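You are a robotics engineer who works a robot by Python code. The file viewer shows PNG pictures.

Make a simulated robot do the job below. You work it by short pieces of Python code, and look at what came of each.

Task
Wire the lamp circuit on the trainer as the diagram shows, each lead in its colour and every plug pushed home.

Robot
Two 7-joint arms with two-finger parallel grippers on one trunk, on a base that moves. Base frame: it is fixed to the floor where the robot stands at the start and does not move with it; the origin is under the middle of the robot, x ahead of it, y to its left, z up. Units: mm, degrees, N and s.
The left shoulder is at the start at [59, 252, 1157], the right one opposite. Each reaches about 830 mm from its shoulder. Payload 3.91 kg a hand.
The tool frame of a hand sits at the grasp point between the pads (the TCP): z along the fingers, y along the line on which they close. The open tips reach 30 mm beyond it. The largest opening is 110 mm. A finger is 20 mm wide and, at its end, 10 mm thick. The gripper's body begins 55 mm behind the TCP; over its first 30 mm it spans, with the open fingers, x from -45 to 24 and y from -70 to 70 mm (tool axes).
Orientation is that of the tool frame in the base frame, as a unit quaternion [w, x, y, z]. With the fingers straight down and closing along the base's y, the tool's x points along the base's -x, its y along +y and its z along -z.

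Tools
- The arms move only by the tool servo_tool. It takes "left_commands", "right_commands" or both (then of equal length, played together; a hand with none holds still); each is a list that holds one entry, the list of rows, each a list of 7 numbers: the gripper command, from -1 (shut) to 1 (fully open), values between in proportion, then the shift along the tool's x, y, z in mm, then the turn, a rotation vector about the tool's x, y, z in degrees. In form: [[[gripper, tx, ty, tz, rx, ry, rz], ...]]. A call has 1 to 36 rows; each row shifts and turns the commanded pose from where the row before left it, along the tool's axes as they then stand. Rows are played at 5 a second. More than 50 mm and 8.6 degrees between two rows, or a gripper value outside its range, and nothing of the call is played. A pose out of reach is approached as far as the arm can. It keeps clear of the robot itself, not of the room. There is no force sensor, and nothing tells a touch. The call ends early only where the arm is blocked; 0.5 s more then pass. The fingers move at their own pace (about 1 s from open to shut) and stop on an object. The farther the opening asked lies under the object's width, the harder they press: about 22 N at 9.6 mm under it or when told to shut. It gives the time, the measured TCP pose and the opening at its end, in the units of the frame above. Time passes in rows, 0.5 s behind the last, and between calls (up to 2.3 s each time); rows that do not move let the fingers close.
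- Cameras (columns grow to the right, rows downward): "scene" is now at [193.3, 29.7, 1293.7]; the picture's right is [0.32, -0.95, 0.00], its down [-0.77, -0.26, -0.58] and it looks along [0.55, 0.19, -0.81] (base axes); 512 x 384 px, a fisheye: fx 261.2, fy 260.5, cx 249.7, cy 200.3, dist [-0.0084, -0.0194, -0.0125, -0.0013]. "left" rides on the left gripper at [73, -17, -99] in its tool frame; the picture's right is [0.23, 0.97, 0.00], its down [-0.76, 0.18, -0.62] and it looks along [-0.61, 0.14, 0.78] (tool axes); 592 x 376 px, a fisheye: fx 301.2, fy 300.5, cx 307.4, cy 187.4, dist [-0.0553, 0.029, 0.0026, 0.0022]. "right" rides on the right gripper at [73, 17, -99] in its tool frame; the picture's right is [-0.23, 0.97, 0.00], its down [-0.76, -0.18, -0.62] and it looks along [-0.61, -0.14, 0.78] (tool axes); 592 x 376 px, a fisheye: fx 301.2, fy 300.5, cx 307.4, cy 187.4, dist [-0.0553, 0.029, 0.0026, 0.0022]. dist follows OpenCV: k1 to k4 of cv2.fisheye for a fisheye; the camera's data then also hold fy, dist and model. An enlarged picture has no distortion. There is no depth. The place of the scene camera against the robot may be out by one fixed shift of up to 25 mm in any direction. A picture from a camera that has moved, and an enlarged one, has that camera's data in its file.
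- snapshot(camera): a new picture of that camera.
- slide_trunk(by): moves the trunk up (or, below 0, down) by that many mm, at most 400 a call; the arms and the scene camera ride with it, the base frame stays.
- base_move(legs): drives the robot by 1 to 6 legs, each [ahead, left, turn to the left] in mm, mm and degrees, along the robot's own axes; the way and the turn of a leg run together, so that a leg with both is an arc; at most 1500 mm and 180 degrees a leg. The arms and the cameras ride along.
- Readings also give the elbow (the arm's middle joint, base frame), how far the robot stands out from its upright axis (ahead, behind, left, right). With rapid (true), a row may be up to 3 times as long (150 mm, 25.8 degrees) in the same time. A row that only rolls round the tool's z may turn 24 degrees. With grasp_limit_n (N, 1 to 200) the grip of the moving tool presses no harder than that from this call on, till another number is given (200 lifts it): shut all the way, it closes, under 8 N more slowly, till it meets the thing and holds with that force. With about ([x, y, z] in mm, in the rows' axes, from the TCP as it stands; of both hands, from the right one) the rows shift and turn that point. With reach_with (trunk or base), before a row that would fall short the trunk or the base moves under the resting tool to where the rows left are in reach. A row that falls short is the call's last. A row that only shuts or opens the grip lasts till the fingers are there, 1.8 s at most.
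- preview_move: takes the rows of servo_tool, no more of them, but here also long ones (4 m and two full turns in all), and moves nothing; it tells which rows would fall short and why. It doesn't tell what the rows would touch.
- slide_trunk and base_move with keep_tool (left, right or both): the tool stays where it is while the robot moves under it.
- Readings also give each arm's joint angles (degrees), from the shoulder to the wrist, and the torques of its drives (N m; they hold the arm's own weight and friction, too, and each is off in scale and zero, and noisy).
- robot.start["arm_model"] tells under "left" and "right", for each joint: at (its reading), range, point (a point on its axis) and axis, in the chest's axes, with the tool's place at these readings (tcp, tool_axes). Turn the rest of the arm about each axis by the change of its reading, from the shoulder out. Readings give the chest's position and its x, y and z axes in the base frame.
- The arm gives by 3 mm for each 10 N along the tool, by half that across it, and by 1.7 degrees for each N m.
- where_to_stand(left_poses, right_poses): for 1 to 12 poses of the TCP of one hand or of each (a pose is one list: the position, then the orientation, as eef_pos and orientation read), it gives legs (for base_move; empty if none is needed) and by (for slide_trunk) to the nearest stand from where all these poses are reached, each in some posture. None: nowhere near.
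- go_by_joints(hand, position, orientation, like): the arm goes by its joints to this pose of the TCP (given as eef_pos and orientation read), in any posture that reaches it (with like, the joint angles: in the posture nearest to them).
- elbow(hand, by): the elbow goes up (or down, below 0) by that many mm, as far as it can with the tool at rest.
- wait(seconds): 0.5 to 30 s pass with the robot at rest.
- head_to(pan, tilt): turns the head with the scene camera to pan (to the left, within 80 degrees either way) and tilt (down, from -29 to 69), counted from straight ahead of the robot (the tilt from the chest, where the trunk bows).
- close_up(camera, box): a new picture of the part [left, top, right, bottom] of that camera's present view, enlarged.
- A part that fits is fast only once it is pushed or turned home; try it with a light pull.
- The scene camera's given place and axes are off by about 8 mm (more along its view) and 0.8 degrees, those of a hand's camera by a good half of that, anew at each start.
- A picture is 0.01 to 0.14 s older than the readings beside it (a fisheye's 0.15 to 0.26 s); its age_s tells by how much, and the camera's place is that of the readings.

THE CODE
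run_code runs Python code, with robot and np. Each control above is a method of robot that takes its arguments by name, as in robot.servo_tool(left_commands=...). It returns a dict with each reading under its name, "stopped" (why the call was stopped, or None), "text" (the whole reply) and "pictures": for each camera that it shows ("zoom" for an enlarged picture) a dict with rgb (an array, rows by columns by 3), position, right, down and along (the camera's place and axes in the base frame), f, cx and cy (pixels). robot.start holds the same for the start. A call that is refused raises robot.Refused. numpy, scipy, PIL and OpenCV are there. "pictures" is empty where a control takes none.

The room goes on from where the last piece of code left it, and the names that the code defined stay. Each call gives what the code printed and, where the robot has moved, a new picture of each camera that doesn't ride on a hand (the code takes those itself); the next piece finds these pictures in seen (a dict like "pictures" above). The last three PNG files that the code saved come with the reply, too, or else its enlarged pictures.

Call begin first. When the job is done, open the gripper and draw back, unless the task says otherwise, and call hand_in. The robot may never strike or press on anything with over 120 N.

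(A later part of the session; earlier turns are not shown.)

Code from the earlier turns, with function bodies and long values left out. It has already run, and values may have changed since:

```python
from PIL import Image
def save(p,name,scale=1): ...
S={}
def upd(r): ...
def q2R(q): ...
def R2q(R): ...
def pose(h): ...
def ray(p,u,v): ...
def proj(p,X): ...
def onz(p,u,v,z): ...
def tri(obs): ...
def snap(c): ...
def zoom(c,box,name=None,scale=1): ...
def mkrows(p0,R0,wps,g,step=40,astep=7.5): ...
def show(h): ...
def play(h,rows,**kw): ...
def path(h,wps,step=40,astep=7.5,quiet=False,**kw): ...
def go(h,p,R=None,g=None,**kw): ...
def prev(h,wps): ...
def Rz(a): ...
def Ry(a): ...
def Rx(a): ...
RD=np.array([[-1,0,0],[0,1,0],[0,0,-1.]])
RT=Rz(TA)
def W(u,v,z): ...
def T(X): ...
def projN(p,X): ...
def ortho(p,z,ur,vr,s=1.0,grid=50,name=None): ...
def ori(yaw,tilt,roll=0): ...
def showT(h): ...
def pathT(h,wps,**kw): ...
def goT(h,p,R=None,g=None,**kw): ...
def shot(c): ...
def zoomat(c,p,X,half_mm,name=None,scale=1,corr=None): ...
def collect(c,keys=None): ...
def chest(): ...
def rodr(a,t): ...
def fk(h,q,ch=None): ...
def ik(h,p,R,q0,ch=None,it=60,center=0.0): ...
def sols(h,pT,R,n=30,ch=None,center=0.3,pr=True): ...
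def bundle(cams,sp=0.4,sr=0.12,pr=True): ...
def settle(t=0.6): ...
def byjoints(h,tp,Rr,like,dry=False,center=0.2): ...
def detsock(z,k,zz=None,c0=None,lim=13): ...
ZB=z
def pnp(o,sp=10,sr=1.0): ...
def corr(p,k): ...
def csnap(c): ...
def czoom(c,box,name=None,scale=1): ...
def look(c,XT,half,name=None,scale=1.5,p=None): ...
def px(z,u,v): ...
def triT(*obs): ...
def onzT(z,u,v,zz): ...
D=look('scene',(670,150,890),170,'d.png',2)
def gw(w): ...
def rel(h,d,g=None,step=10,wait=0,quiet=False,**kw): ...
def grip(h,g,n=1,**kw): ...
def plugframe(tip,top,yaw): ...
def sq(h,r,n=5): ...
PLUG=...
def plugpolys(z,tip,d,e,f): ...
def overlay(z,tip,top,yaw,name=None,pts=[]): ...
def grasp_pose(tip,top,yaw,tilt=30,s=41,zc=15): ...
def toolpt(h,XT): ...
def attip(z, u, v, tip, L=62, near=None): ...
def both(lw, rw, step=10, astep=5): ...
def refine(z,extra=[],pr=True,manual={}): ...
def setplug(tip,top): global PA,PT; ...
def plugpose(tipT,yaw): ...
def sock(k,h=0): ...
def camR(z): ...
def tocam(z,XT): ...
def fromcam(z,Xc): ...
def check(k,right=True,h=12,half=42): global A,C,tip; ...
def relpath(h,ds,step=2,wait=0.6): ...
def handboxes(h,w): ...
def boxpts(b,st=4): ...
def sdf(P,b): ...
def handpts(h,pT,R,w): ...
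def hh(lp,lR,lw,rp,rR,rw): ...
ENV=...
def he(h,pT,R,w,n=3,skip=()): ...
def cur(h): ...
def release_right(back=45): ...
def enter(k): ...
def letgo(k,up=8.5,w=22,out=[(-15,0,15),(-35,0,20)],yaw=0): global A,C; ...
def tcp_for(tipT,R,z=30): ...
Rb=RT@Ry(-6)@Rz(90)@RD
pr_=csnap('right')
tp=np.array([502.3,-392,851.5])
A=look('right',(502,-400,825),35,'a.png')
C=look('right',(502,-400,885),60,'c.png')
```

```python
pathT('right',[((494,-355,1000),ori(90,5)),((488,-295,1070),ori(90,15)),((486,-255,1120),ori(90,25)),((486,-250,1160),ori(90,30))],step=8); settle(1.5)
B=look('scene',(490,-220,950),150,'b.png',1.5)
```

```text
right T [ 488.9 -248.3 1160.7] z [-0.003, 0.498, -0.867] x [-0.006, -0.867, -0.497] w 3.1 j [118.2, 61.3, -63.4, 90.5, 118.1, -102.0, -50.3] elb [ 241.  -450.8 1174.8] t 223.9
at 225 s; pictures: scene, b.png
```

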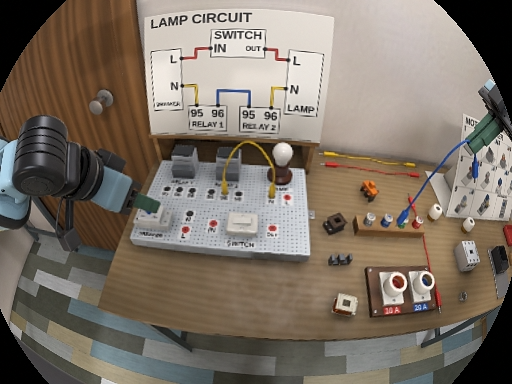

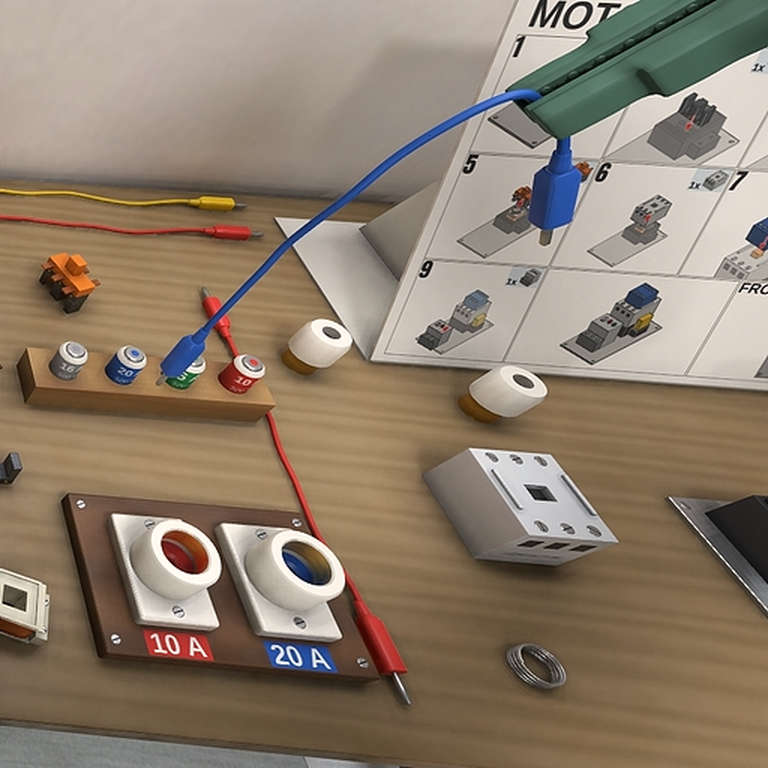

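```python
pathT('right',[((490,0,1160),ori(90,30)),((505,135,1160),ori(90,30))],step=10)
goT('left',(468,248,960),ori(-45,32),gw(70),step=20); settle(2)
A=look('left',(510,198,935),50,'a.png'); B=look('scene',(510,198,935),50,'b.png')
```

```text
right T [ 501.9  134.8 1160.9] z [0.002, 0.501, -0.865] x [0.002, -0.865, -0.501] w 3.1 j [123.7, 13.9, -73.5, 83.0, 106.2, -80.9, -17.8] elb [ 380.6 -222.6 1218.1] t 234.1
left T [466.6 248.5 958.9] z [0.376, -0.376, -0.847] x [-0.597, 0.601, -0.532] w 70.0 j [92.5, 56.1, -71.9, 127.1, 66.8, -67.5, 25.1] elb [ 255.9  594.  1089.3] t 235.4
at 237 s; pictures: scene, a.png, b.png
```

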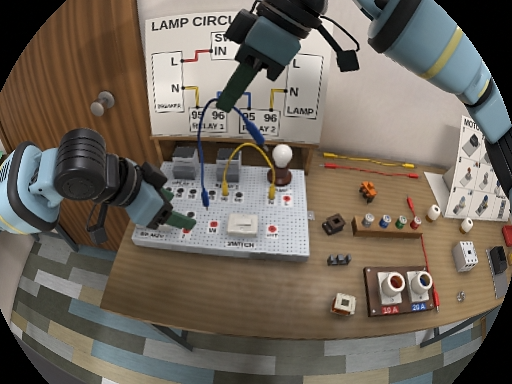

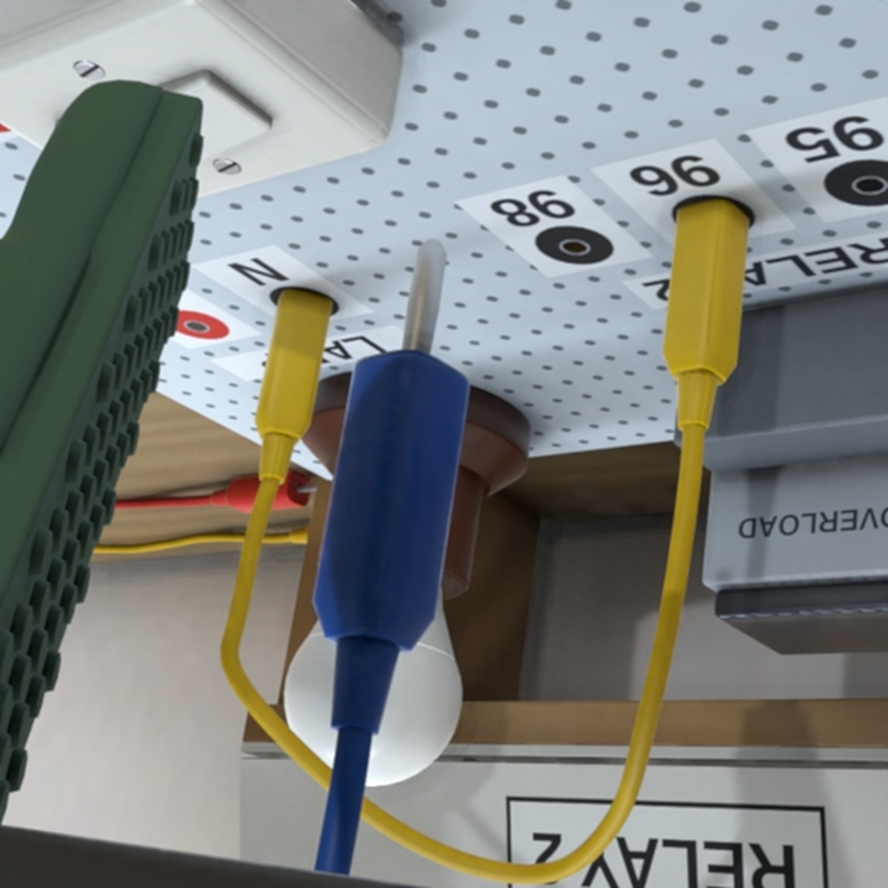

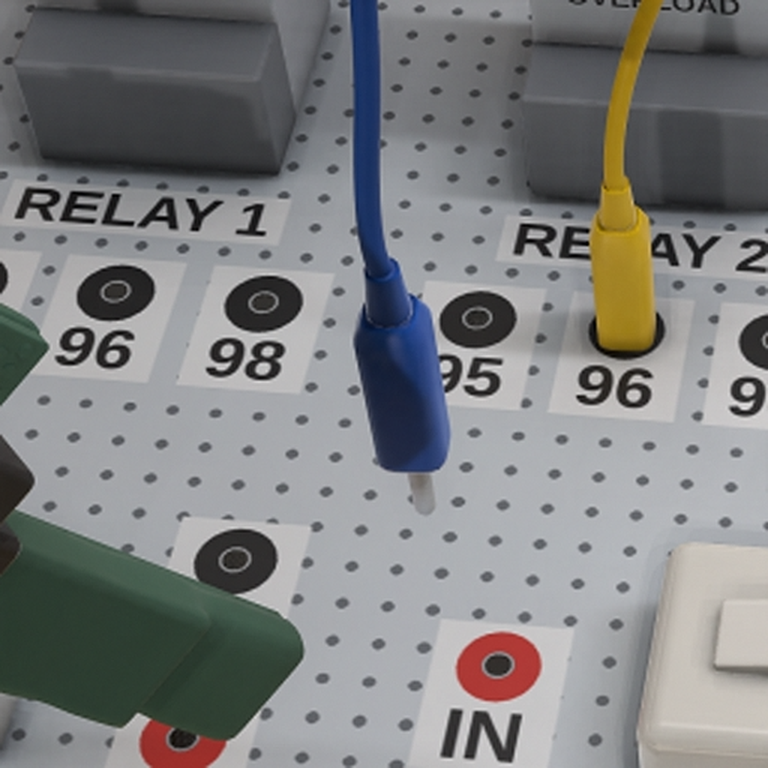

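```python
A=refine(A); B=refine(B)
tip,e1=triT((A,433,240),(B,426,513)); top,e2=triT((A,355,726),(B,381,267)); print(tip,e1,top,e2,np.linalg.norm(tip-top))
Image.fromarray(np.hstack([overlay(A,tip,top,y)[220:760,290:500] for y in(-30,-15,0,15,30)])).save('a.png')
for tilt in(31,35):
  for yaw in(0,10):
    gp,gR,e=grasp_pose(sock('R1_96',-18),sock('R1_96',44),yaw,tilt,s=35,zc=22); print(tilt,yaw,he('left',gp,gR,12,4))
```

```text
left ['R2_98'] [-0.11, 0.02, 0.01, -0.0, -0.0, -0.0] 0.01
scene ['IN', 'BN', 'R2_95', 'R1_98', 'R1_96'] [-0.01, -0.15, 0.19, 0.01, 0.01, 0.0] 0.11
[504.1 194.2 908.5] [0.2, 0.2] [504.6 194.5 970.3] [0.2, 0.2] 61.78223883811673
31 0 [(5.0, 'tip', 'board'), (16.5, 'fbase', 'breaker'), (23.7, 'tip', 'relay1'), (32.8, 'tip', 'table')]
31 10 [(5.0, 'tip', 'board'), (12.8, 'fbase', 'breaker'), (21.1, 'tip', 'relay1'), (29.7, 'body', 'archY1')]
35 0 [(4.7, 'tip', 'board'), (12.6, 'fbase', 'breaker'), (23.6, 'tip', 'relay1'), (32.5, 'tip', 'table')]
35 10 [(4.7, 'tip', 'board'), (8.9, 'fbase', 'breaker'), (21.0, 'tip', 'relay1'), (29.7, 'body', 'archY1')]
at 237 s; pictures: a.png
```

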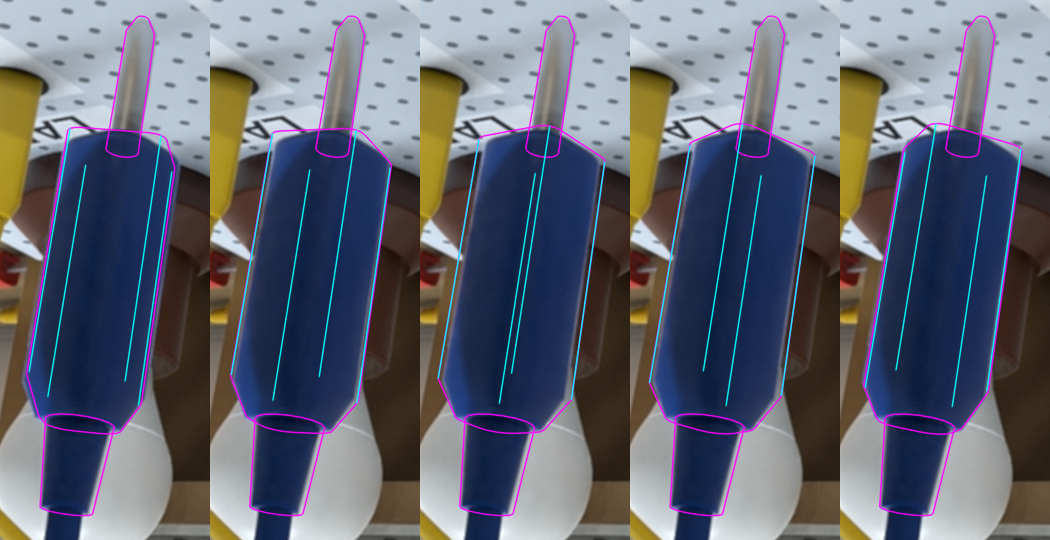

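```python
PLUG[1]=[(18,sq(6,3.2)),(48,sq(6,3.2)),(52,sq(4.5,3.5))]
gp,gR,e=grasp_pose(tip,top,3,34,s=35.5,zc=22)
pathT('left',[(gp-e*50+[0,10,0],ori(-10,34),gw(50)),(gp-e*35,gR,gw(34)),(gp,gR)],step=10,astep=6); settle(1)
A=refine(look('left',(tip+top)/2,45)); B=refine(look('scene',(tip+top)/2,45))
print(toolpt('left',tip),toolpt('left',top))
overlay(A,tip,top,5,'a.png'); overlay(B,tip,top,5,'b.png');
```

```text
left T [494.2 194.1 963.9] z [0.549, 0.022, -0.835] x [-0.834, -0.041, -0.55] w 33.8 j [94.2, 32.4, -74.0, 122.2, 43.6, -99.9, 82.0] elb [ 340.3  488.8 1062. ] t 240.4
left ['BN', 'R2_98', 'R1_98', 'R1_96'] [-0.87, -1.09, -0.13, 0.01, -0.04, -0.0] 0.16
scene ['IN'] [0.02, -0.17, 0.02, 0.01, 0.0, 0.0] 0.02
[21.9 -0.4 51.8] [-12.5  -0.4   0.5]
at 241 s; pictures: scene, a.png, b.png
```

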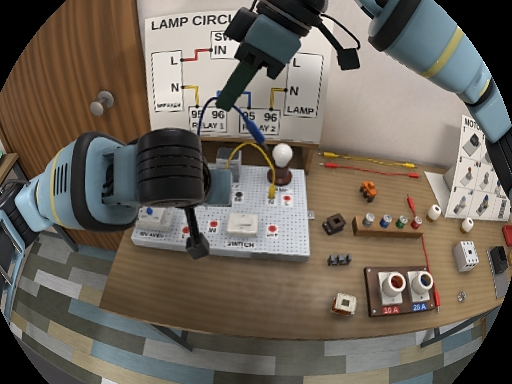

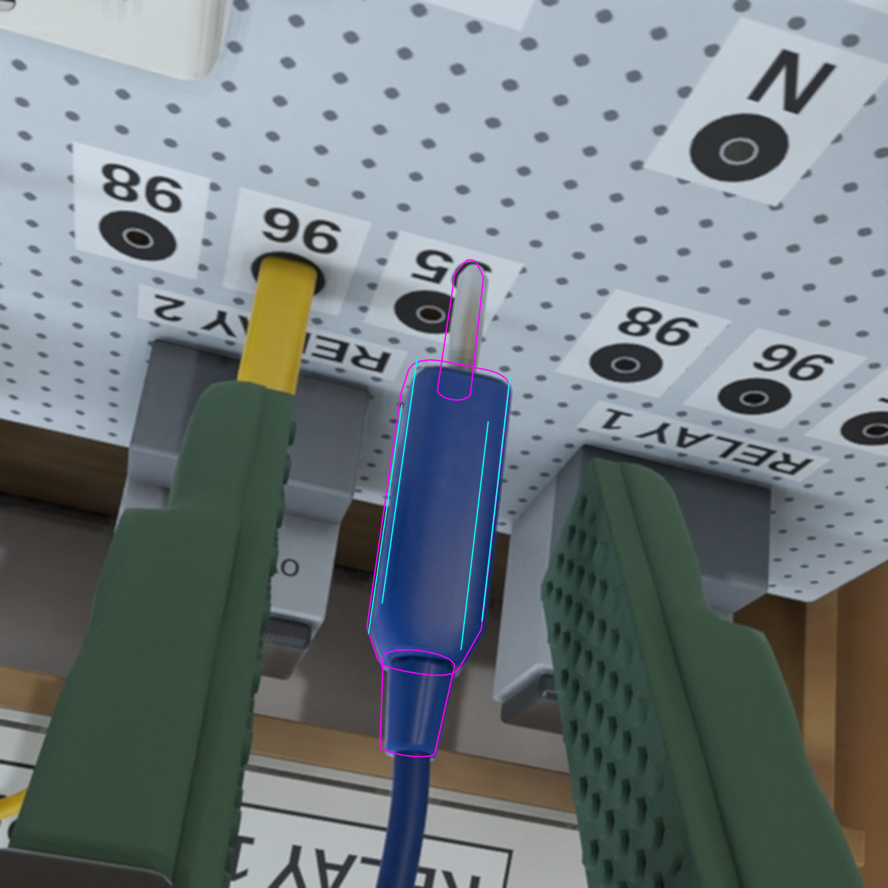

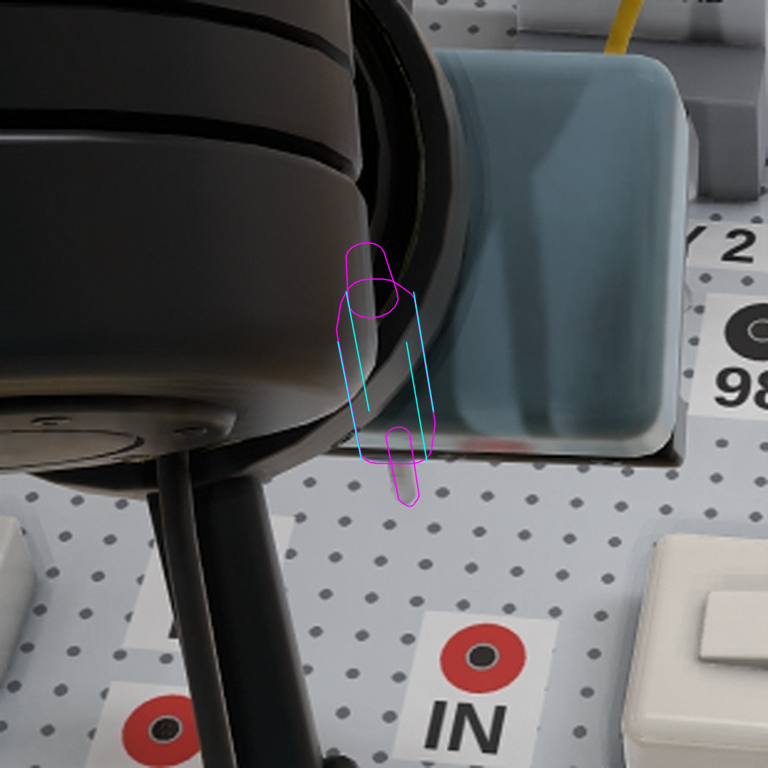

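```python
grip('left',gw(18)); grip('left',-1,2); settle()
k='R1_96'; print(he('right',sock(k)+[-46,-118,140],ori(90,30),3), ik('right',W(*(sock(k)+[-46,-118,140])),ori(90,30),S['right_joint angles'])[:3])
wps=[(tip+o,ori(90,30)) for o in([-3,-80,222],[-15,-112,182],[-44,-122,135])]
for w in wps: print(hh(*cur('left'),*w,3)[:1])
pathT('right',wps,step=10); settle(1)
A=refine(look('left',tip+[0,0,25],42,'a.png')); C=refine(look('right',tip+[0,0,25],42,'c.png'))
```

```text
width 17.6
width 11.2
[(12.0, 'fbase', 'archY1'), (70.6, 'tip', 'plugR2_96'), (78.2, 'tip', 'relay2')] (array([109.1,   7.6, -81.9,  71.8,  96.3, -68.5, -28.7]), np.float64(0.00011931568526550609), np.float64(30.62565456133372))
[(30.1, 'wrist', 'tip')]
[(24.7, 'body', 'tip')]
[(26.6, 'body', 'tip')]
right T [ 460.4   72.6 1042.8] z [-0.0, 0.501, -0.866] x [0.003, -0.866, -0.501] w 3.1 j [112.2, 29.5, -78.4, 106.3, 97.8, -71.3, -14.0] elb [ 364.5 -308.5 1148.1] t 247.1
left ['BN', 'R2_98', 'R1_98', 'R1_96'] [-0.83, -1.1, -0.2, 0.01, -0.03, 0.0] 0.15
right ['BN', 'R1_95'] [-0.5, 0.02, -0.59, -0.01, -0.07, -0.0] 0.41
at 248 s; pictures: scene, a.png, c.png
```

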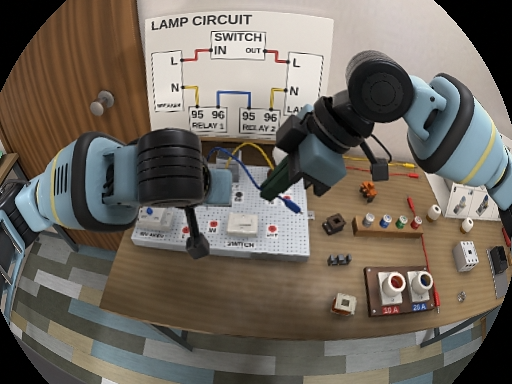

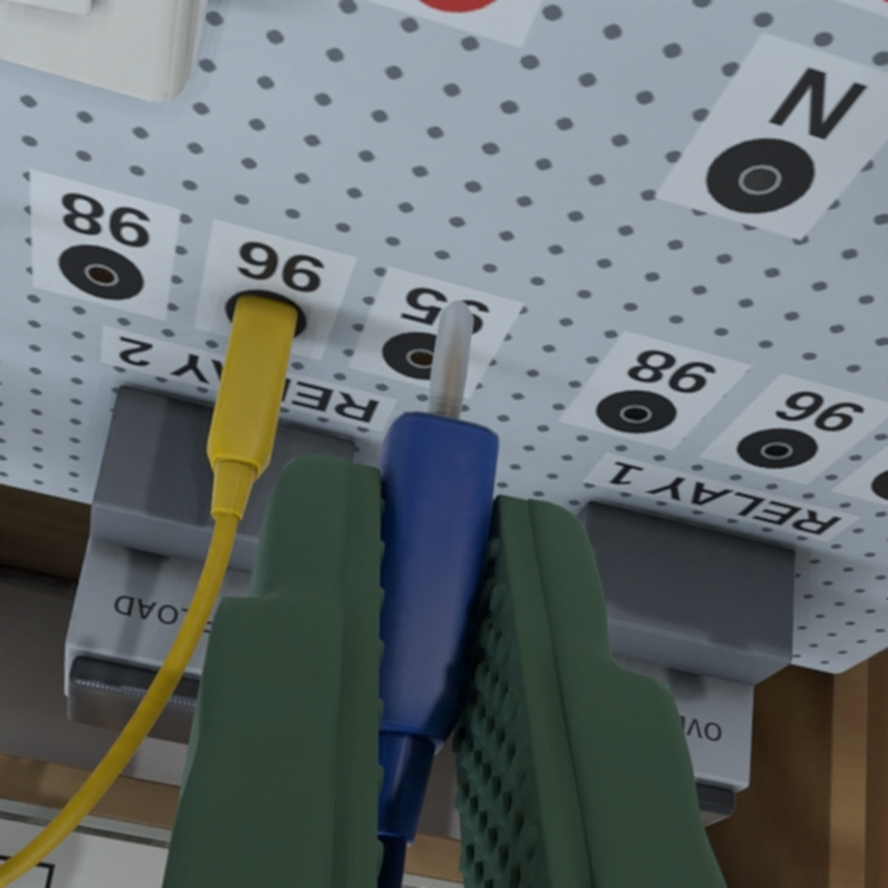

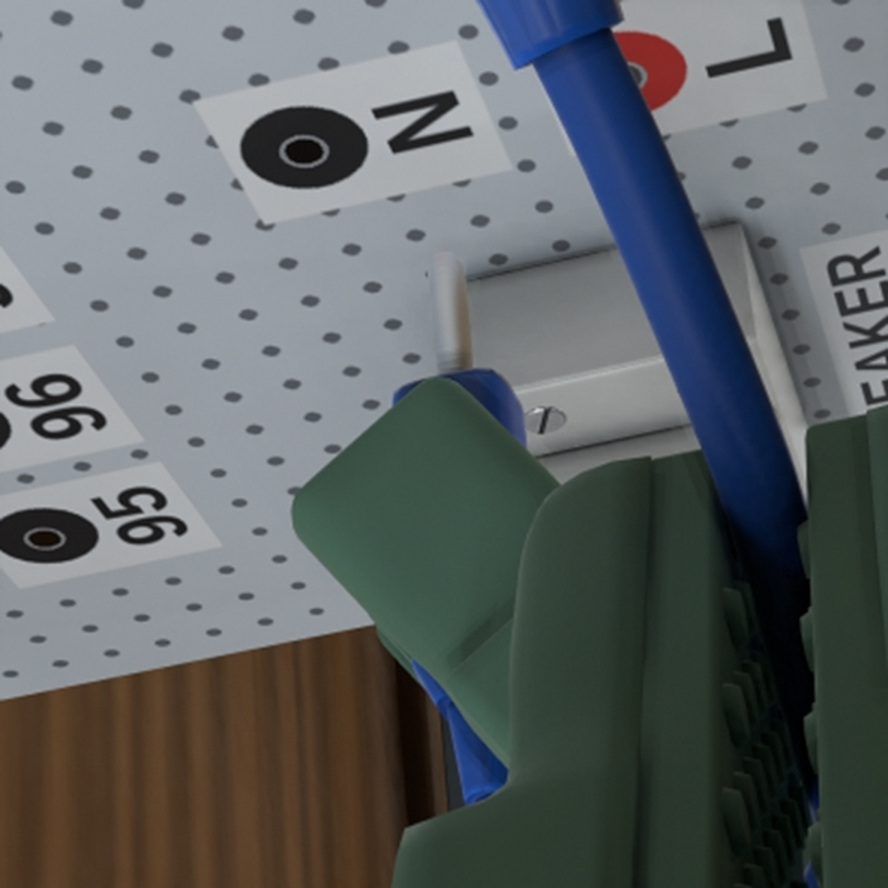

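```python
tip,e1=triT((A,458,302),(C,445,252)); top,e2=triT((A,391,837),(C,494,793)); print(tip,e1,top,e2,np.linalg.norm(tip-top)); attip(A,391,837,tip)
setplug(tip,top); TC=tocam(A,tip); TC2=tocam(A,top)
lp,lR=plugpose(sock(k,52),0); lp2,_=plugpose(sock(k,10),0)
both([(lp,lR),(lp2,lR)],[(sock(k)+[-52,-120,185],None),(sock(k)+[-52,-118,142],None)]); settle(0.8)
check(k,h=20); print(fromcam(A,TC2)-tip)
```

```text
[504.2 193.4 908.6] [0.0, 0.0] [504.5 193.8 970.5] [0.3, 0.3] 61.99009558632567
cands [array([530. , 199.6, 964.6]), array([505.6, 194.2, 970.5])]
PT [21.8 -1.2 51.6] PA [0.554, -0.003, 0.833] angle 33.6
left T [589.7 288.  914.2] z [0.552, 0.01, -0.834] x [-0.834, -0.002, -0.552] w 11.2 j [91.4, 42.6, -73.8, 105.3, 44.0, -77.9, 61.9] elb [ 305.8  534.6 1055.7] t 252.3
right T [550.2 167.7 989.7] z [0.003, 0.5, -0.866] x [0.002, -0.866, -0.5] w 2.8 j [109.6, 8.4, -82.0, 73.6, 96.3, -68.4, -27.6] elb [ 390.7 -192.4 1130.5] t 252.3
left ['R1_98', 'R1_96', 'R1_95'] [0.15, 0.09, -0.45, 0.0, 0.02, -0.02] 0.21
tip-socket (rigid grasp) [-0.8  1.3  9.9] torques [16.39, 2.01, 6.43, 3.05, -0.74, 0.06, -0.13]
right ['R1_98', 'R1_96'] [-0.35, -0.43, -0.16, 0.02, -0.02, -0.0] 0.07
[ 0.1 -0.1 62. ]
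at 253 s; pictures: scene, a.png, c.png
```

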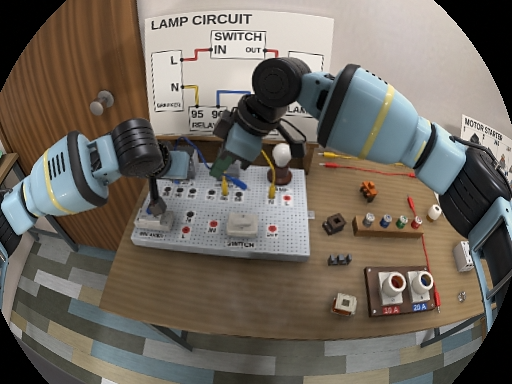

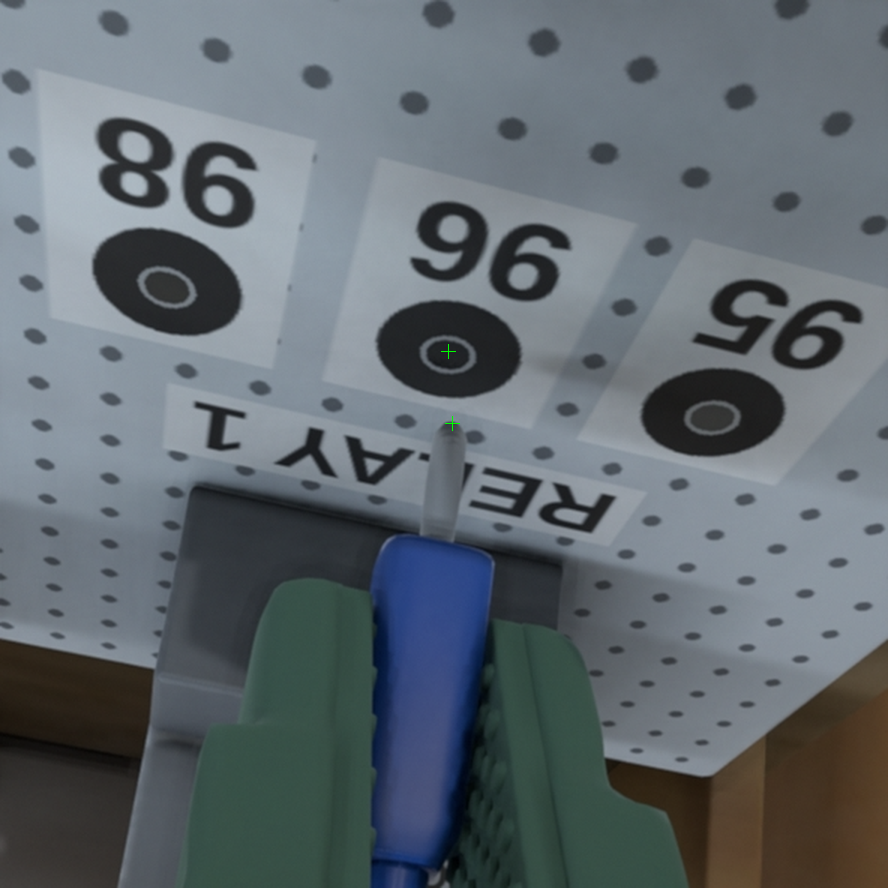

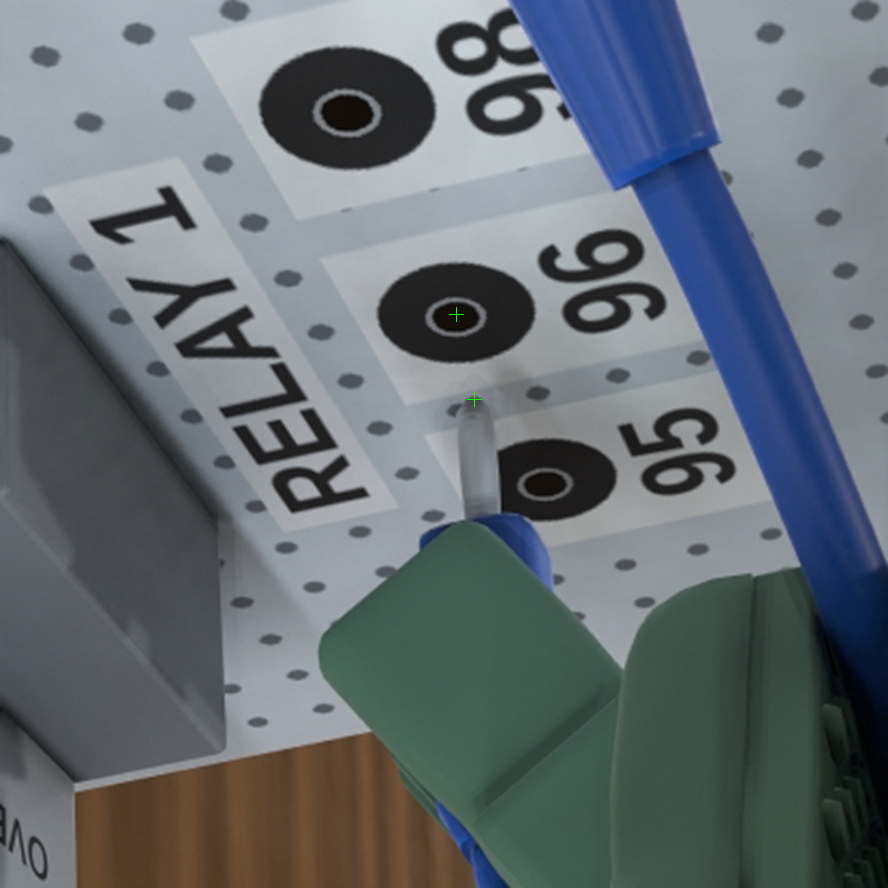

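```python
enter(k)
B=look('scene',(570,220,930),130,'b.png',1.5)
```

```text
left T [591.8 286.  906.9] z [0.551, 0.007, -0.835] x [-0.835, -0.001, -0.551] w 11.2 j [90.7, 42.2, -74.0, 104.7, 43.3, -77.3, 62.0] elb [ 304.1  536.8 1054.4] t 254.8
left ['R1_98', 'R1_95'] [0.95, 0.31, -0.3, -0.01, 0.01, 0.03] 0.11
tip-socket (rigid grasp) [ 0.1 -0.5  3. ] torques [16.11, 1.7, 6.4, 3.13, -0.74, 0.02, -0.14]
left T [591.1 286.8 898.6] z [0.553, 0.006, -0.833] x [-0.833, 0.001, -0.553] w 11.2 j [89.8, 42.2, -74.3, 104.4, 42.3, -76.4, 62.3] elb [ 304.3  534.7 1051.7] t 256.7
left ['R1_98', 'R1_95'] [0.17, 1.03, -0.16, -0.02, -0.01, 0.05] 0.23
tip-socket (rigid grasp) [-0.1  0.  -5.4] torques [14.85, 2.45, 5.41, 3.22, -0.33, -0.23, -0.14]
right ['R1_98'] [-0.31, -0.36, -0.18, 0.01, -0.01, -0.0] 0.04
at 257 s; pictures: scene, a.png, c.png, b.png
```

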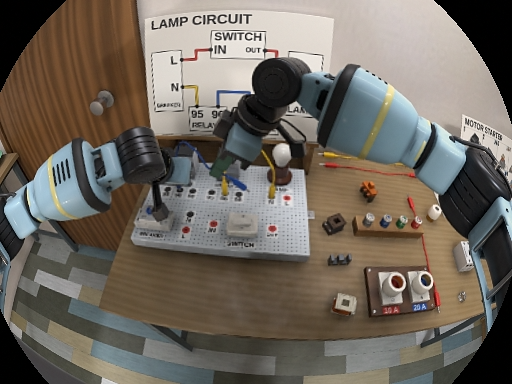

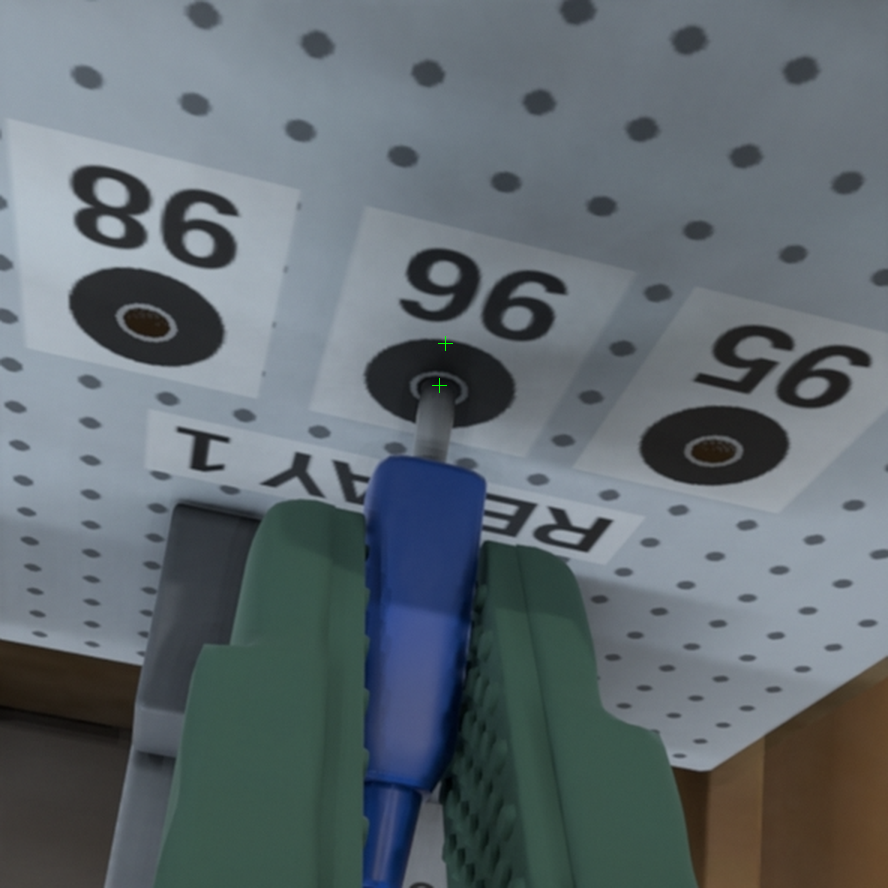

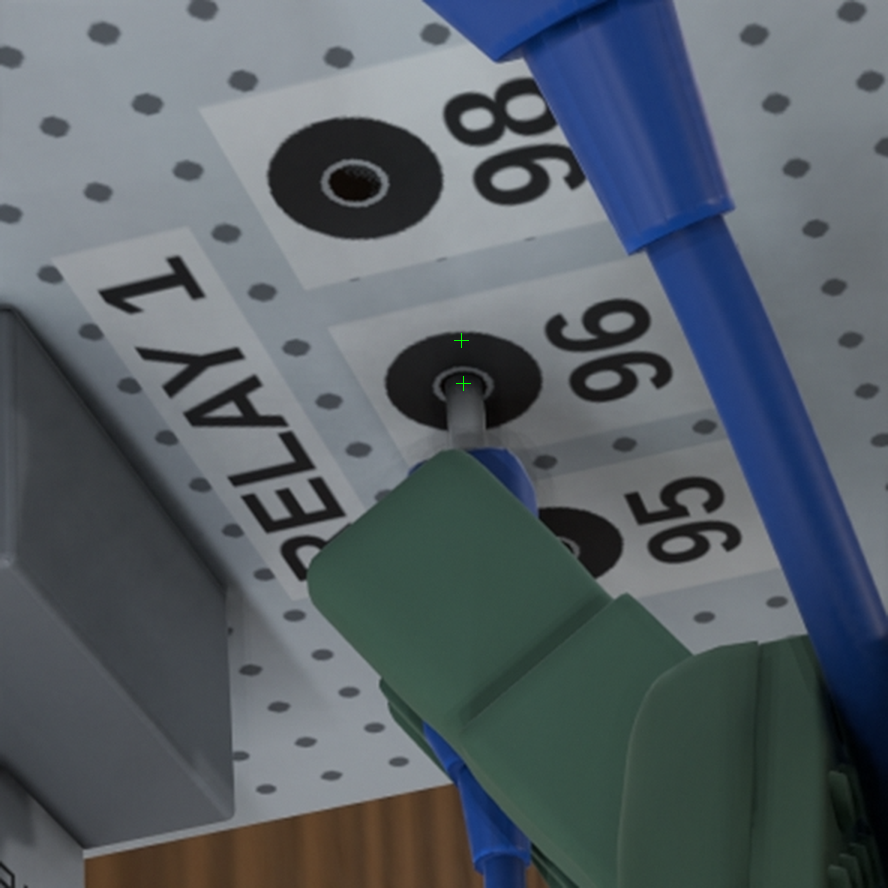

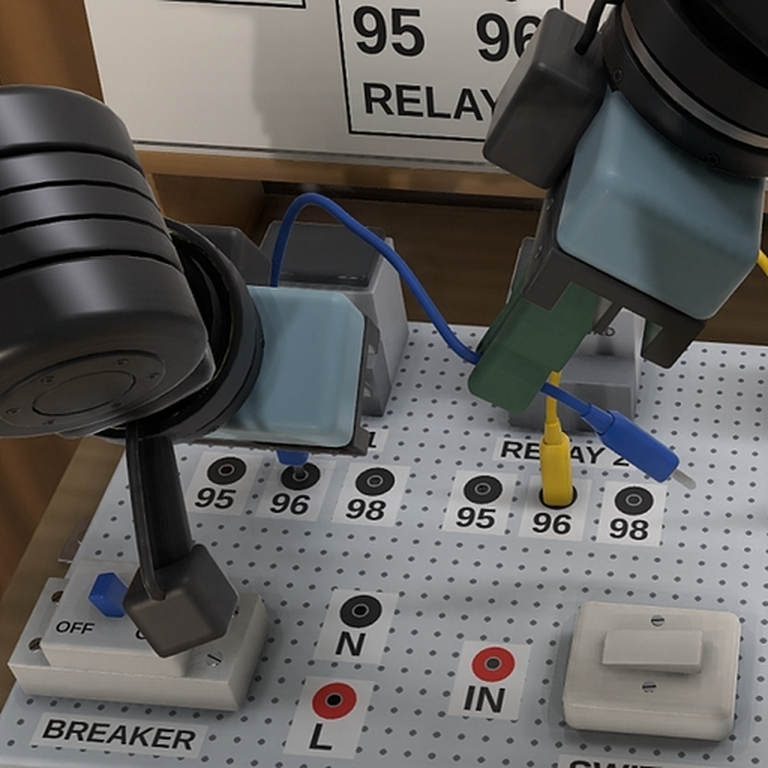

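```python
def push(k):
    d0=tip[2]-ZB; rest=d0+21.4   # commanded depth 21.4 first
    relpath('left',[(0,0,-(rest-10)),(0.8,0,-10)],step=2); check(k,right=False); print('w',S['left_gripper_width'])
    relpath('left',[(0.4,0,-4)],step=1.5); check(k,right=False)
    relpath('left',[(0.3,0,-2.5)],step=1.5); check(k)
push(k)
```

```text
left T [590.4 285.9 887.5] z [0.554, 0.007, -0.832] x [-0.832, -0.001, -0.554] w 11.2 j [88.6, 41.9, -74.5, 103.5, 41.1, -75.3, 62.3] elb [ 305.2  535.  1045.9] t 259.6
left ['R1_98', 'R1_95'] [0.31, -0.38, 1.86, 0.0, 0.0, 0.0] 0.12
tip-socket (rigid grasp) [ -0.    0.  -16.8] torques [12.06, 1.99, 3.43, 1.98, -0.26, -0.14, -0.11]
w 11.2
left T [591.  286.  886.1] z [0.556, 0.006, -0.831] x [-0.831, -0.001, -0.556] w 11.2 j [88.4, 41.9, -74.5, 103.4, 40.7, -75.0, 62.4] elb [ 302.   532.3 1043.2] t 260.8
left ['R1_98', 'R1_95'] [0.04, -1.52, 1.11, 0.02, -0.0, -0.0] 0.11
tip-socket (rigid grasp) [  0.    0.1 -18.4] torques [9.93, 2.16, 1.9, 1.41, 0.1, -0.15, -0.1]
left T [591.1 286.1 886. ] z [0.558, 0.008, -0.83] x [-0.83, -0.001, -0.558] w 11.2 j [89.1, 42.0, -75.8, 103.2, 41.0, -74.3, 62.9] elb [ 301.1  533.3 1047.8] t 262.1
left ['R1_98', 'R1_95'] [0.07, -1.52, 1.13, 0.02, -0.0, -0.0] 0.11
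tip-socket (rigid grasp) [  0.2   0.1 -18.5] torques [8.98, 1.84, 1.25, 0.84, 0.13, -0.1, -0.13]
right ['R1_98'] [-0.63, -0.3, -0.21, 0.01, -0.02, -0.01] 0.05
at 262 s; pictures: scene, a.png, c.png
```

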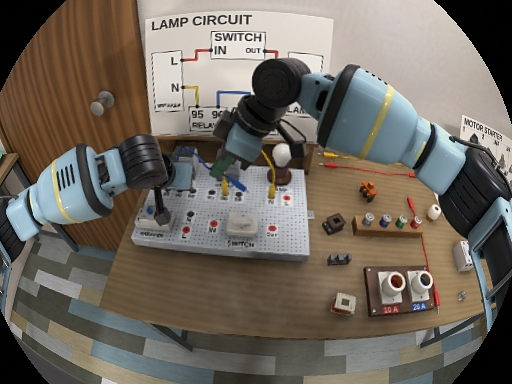

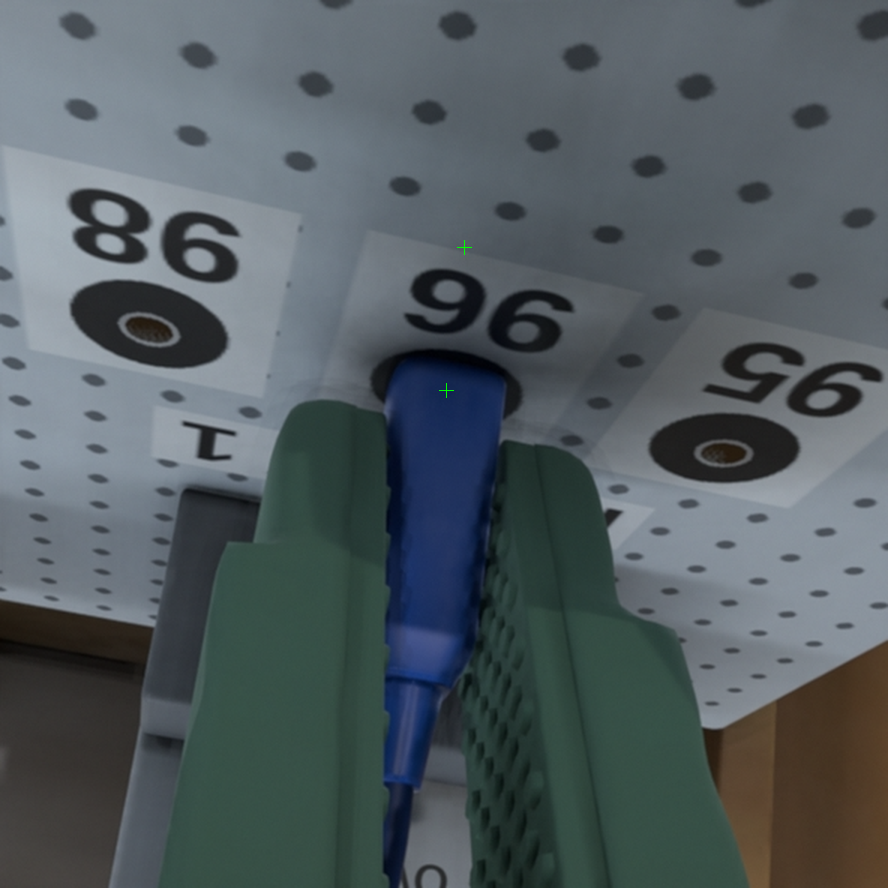

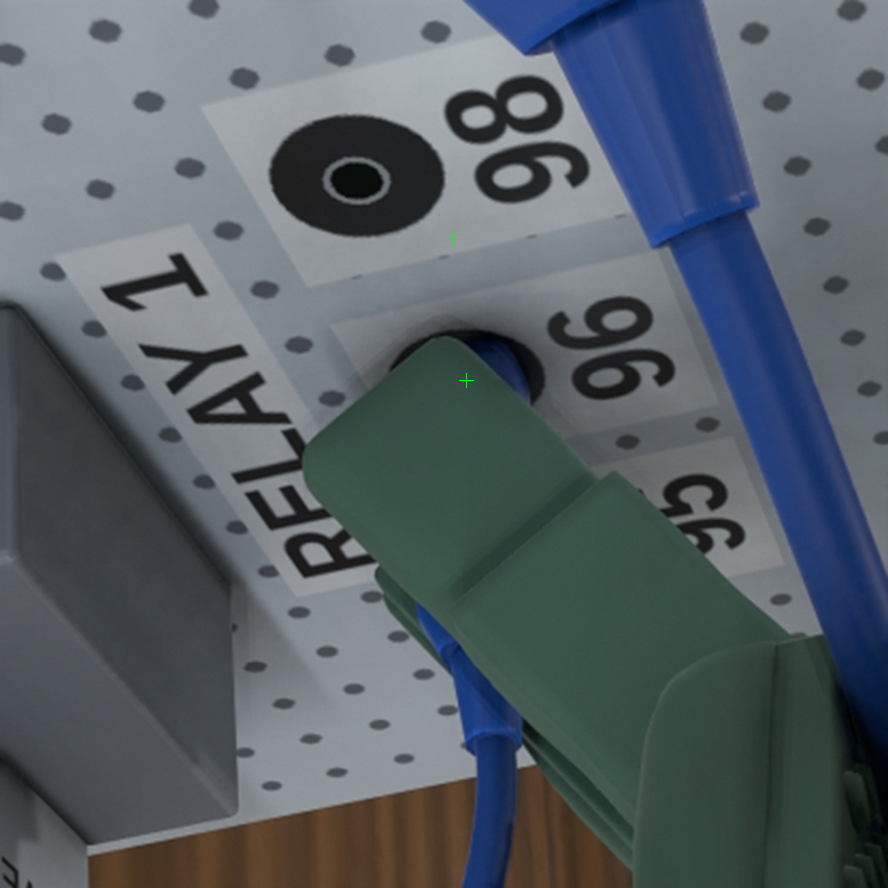

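```python
letgo(k,out=[(-12,0,18),(-30,-3,35)],yaw=0)
lp=np.array([485,270,965.]); lR=ori(-15,35); rp=np.array([545,185,990.]); rR=ori(90,48)
print(hh(lp,lR,40,rp,rR,3),he('left',lp,lR,40),he('right',rp,rR,3))
goT('left',(490,285,965),ori(-5,34),gw(40),step=15)
both([(lp,lR)],[(rp,rR)]); settle(1)
B=look('scene',(550,170,925),60,'b.png'); C=look('right',(550,175,925),50,'c.png')
```

```text
left T [591.2 286.  886. ] z [0.558, 0.004, -0.83] x [-0.83, -0.002, -0.558] w 11.2 j [89.0, 42.1, -75.7, 103.6, 41.0, -74.5, 63.1] elb [ 301.1  533.3 1047.8] t 263.5
width 22.0
left T [550.2 283.8 935.9] z [0.556, 0.006, -0.831] x [-0.831, 0.001, -0.556] w 22.0 j [91.4, 45.8, -72.5, 115.7, 44.4, -83.6, 66.6] elb [ 294.3  552.9 1063.8] t 267.1
left ['R1_98', 'R1_95'] [-0.06, -0.36, 0.17, 0.01, -0.01, 0.02] 0.17
right ['R1_98'] [0.12, -1.28, -0.34, 0.04, 0.0, 0.01] 0.06
[(48.0, 'tip', 'tip'), (49.0, 'mid', 'tip'), (53.5, 'body', 'body')] [(34.7, 'tip', 'breaker'), (85.7, 'tip', 'board'), (93.9, 'tip', 'plugR1_96')] [(19.0, 'body', 'archY1'), (72.3, 'body', 'lamp'), (81.1, 'tip', 'plugR2_96')]
left T [488.9 284.6 966. ] z [0.553, -0.048, -0.832] x [-0.829, 0.067, -0.555] w 39.9 j [92.6, 52.3, -71.0, 129.4, 48.8, -86.4, 67.8] elb [ 275.6  578.8 1079.2] t 268.6
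left T [485.5 269.8 966.3] z [0.558, -0.146, -0.817] x [-0.788, 0.214, -0.577] w 39.9 j [91.9, 53.3, -71.1, 130.3, 49.5, -80.4, 59.2] elb [ 265.5  581.6 1082.6] t 269.9
right T [545.7 186.5 991. ] z [-0.001, 0.744, -0.669] x [-0.003, -0.669, -0.744] w 3.1 j [100.4, 12.3, -75.1, 78.1, 98.0, -56.2, -33.2] elb [ 381.8 -214.2 1079.1] t 269.9
at 271 s; pictures: scene, a.png, b.png, c.png
```

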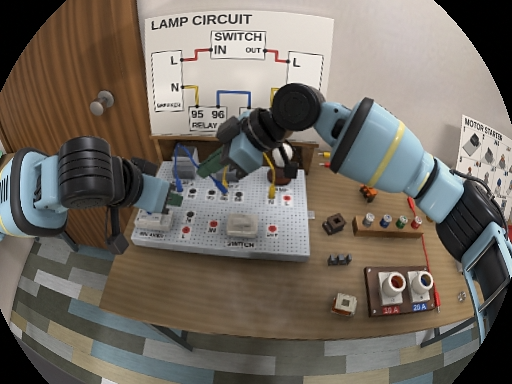

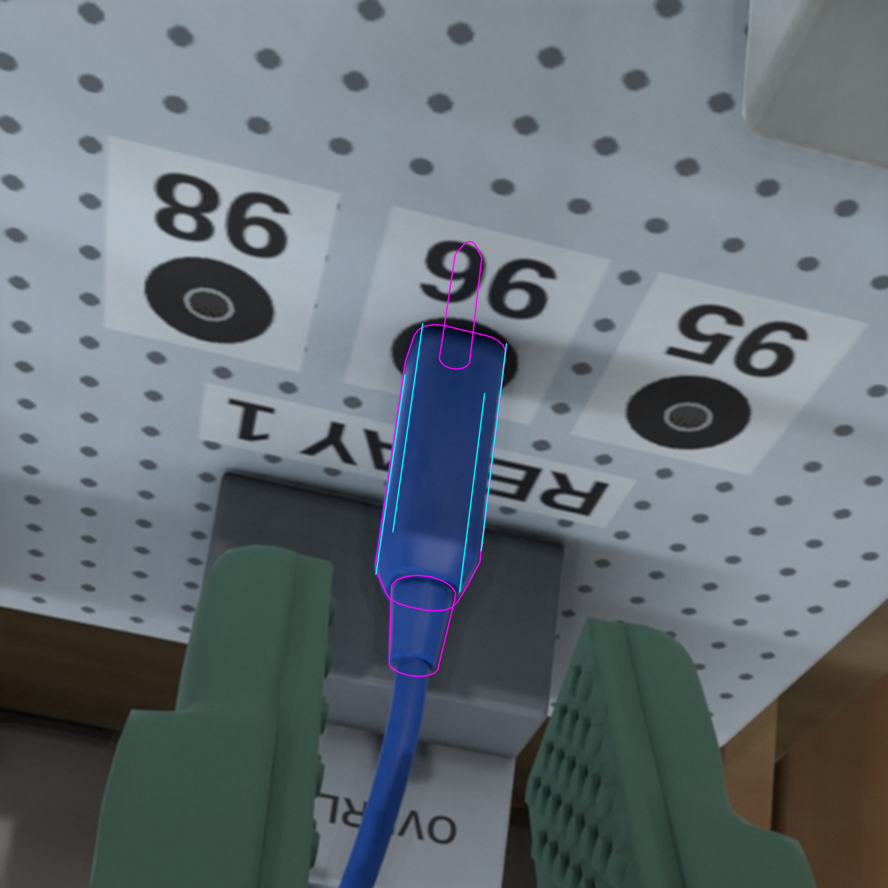

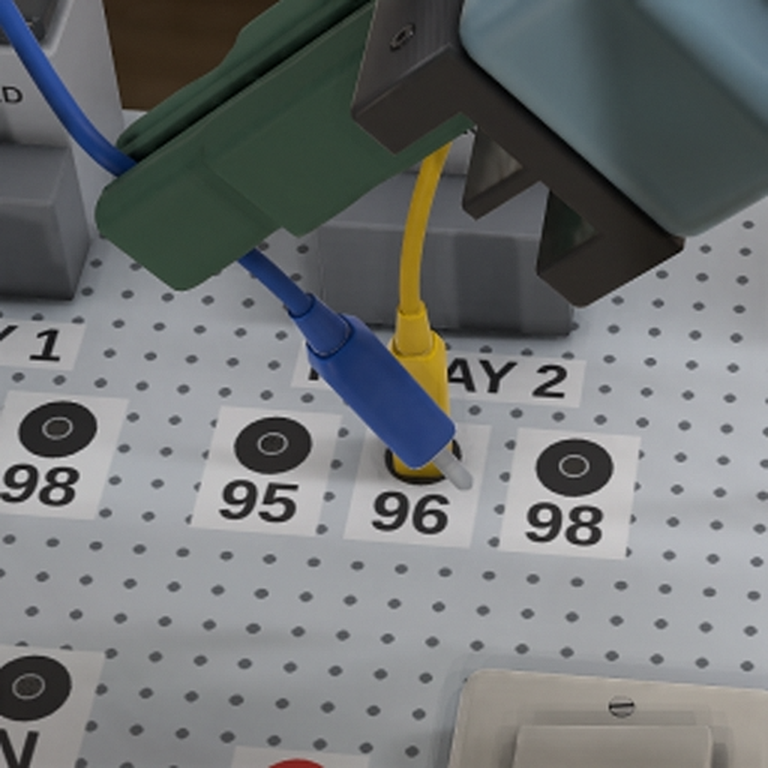

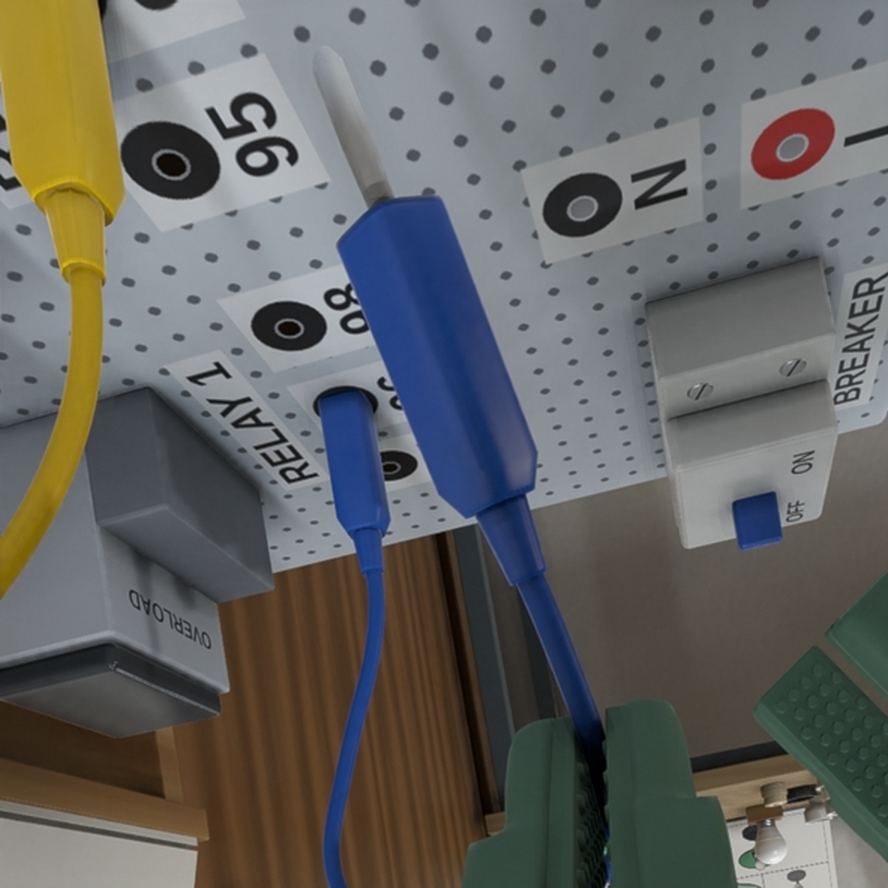

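```python
B=refine(B); C=refine(C)
tip,e1=triT((B,468,486),(C,322,47)); top,e2=triT((B,300,305),(C,527,578)); print(tip,e1,top,e2,np.linalg.norm(tip-top))
Image.fromarray(np.hstack([overlay(C,tip,top,y)[30:620,290:570] for y in(-45,-30,-15,0,20)])).save('c.png')
def options(yaws=(-10,-20,-30,-40),tilts=(32,36)):
  for yaw in yaws:
    for tilt in tilts:
        gp,gR,e=grasp_pose(tip,top,yaw,tilt,s=35.5,zc=22)
        print(yaw,tilt,gp,hh(gp,gR,26,*cur('right')[:2],3)[:1],hh(gp,gR,12,*cur('right')[:2],11)[:1],he('left',gp,gR,26,2),he('left',gp-e*45,gR,26,1),round(ik('left',W(*gp),gR,S['left_joint angles'])[2]))
options()
print('breaker lever top',triT((C,758,530),(D if False else A,0,0)) if False else '')
```

```text
scene ['R2_98', 'R2_95', 'R1_98'] [0.03, -0.15, 0.04, 0.01, 0.0, 0.01] 0.07
right ['BL', 'BN', 'R2_95', 'R1_98'] [-0.22, -0.17, -1.21, 0.03, -0.02, 0.03] 0.21
[558.5 159.2 890.2] [0.2, 0.2] [549.2 184.8 946. ] [0.0, 0.0] 62.07226396782092
-10 32 [539.  182.5 936.5] [(1.1, 'body', 'body')] [(0.7, 'body', 'fbase')] [(23.7, 'tip', 'archY1'), (34.3, 'tip', 'plugR2_96')] [(31.8, 'tip', 'switch')] 25
-10 36 [537.9 182.2 935.5] [(4.0, 'body', 'body')] [(4.0, 'body', 'body')] [(23.9, 'tip', 'archY1'), (32.2, 'body', 'breaker')] [(31.7, 'tip', 'switch')] 24
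-20 32 [539.4 184.2 935.8] [(8.7, 'fbase', 'mid')] [(3.3, 'fbase', 'tip')] [(20.4, 'tip', 'archY1'), (30.9, 'body', 'breaker')] [(22.2, 'body', 'breaker')] 26
-20 36 [538.4 184.2 934.7] [(11.6, 'fbase', 'tip')] [(5.8, 'fbase', 'tip')] [(20.6, 'tip', 'archY1'), (26.8, 'body', 'breaker')] [(20.9, 'body', 'breaker')] 24
-30 32 [540.3 186.  935.1] [(9.9, 'body', 'tip')] [(4.3, 'fbase', 'tip')] [(17.0, 'tip', 'archY1'), (29.4, 'body', 'breaker')] [(14.3, 'body', 'breaker')] 27
-30 36 [539.3 186.1 933.9] [(13.1, 'body', 'tip')] [(7.2, 'fbase', 'tip')] [(17.1, 'tip', 'archY1'), (24.6, 'body', 'breaker')] [(9.2, 'body', 'breaker')] 26
-40 32 [541.4 187.6 934.6] [(9.0, 'body', 'tip')] [(2.9, 'fbase', 'tip')] [(14.5, 'tip', 'archY1'), (29.9, 'tip', 'plugR2_96')] [(13.5, 'body', 'breaker')] 30
-40 36 [540.6 187.9 933.3] [(11.9, 'body', 'tip')] [(5.6, 'fbase', 'tip')] [(14.6, 'tip', 'archY1'), (25.1, 'body', 'breaker')] [(8.3, 'body', 'breaker')] 29
breaker lever top
at 271 s; pictures: c.png
```

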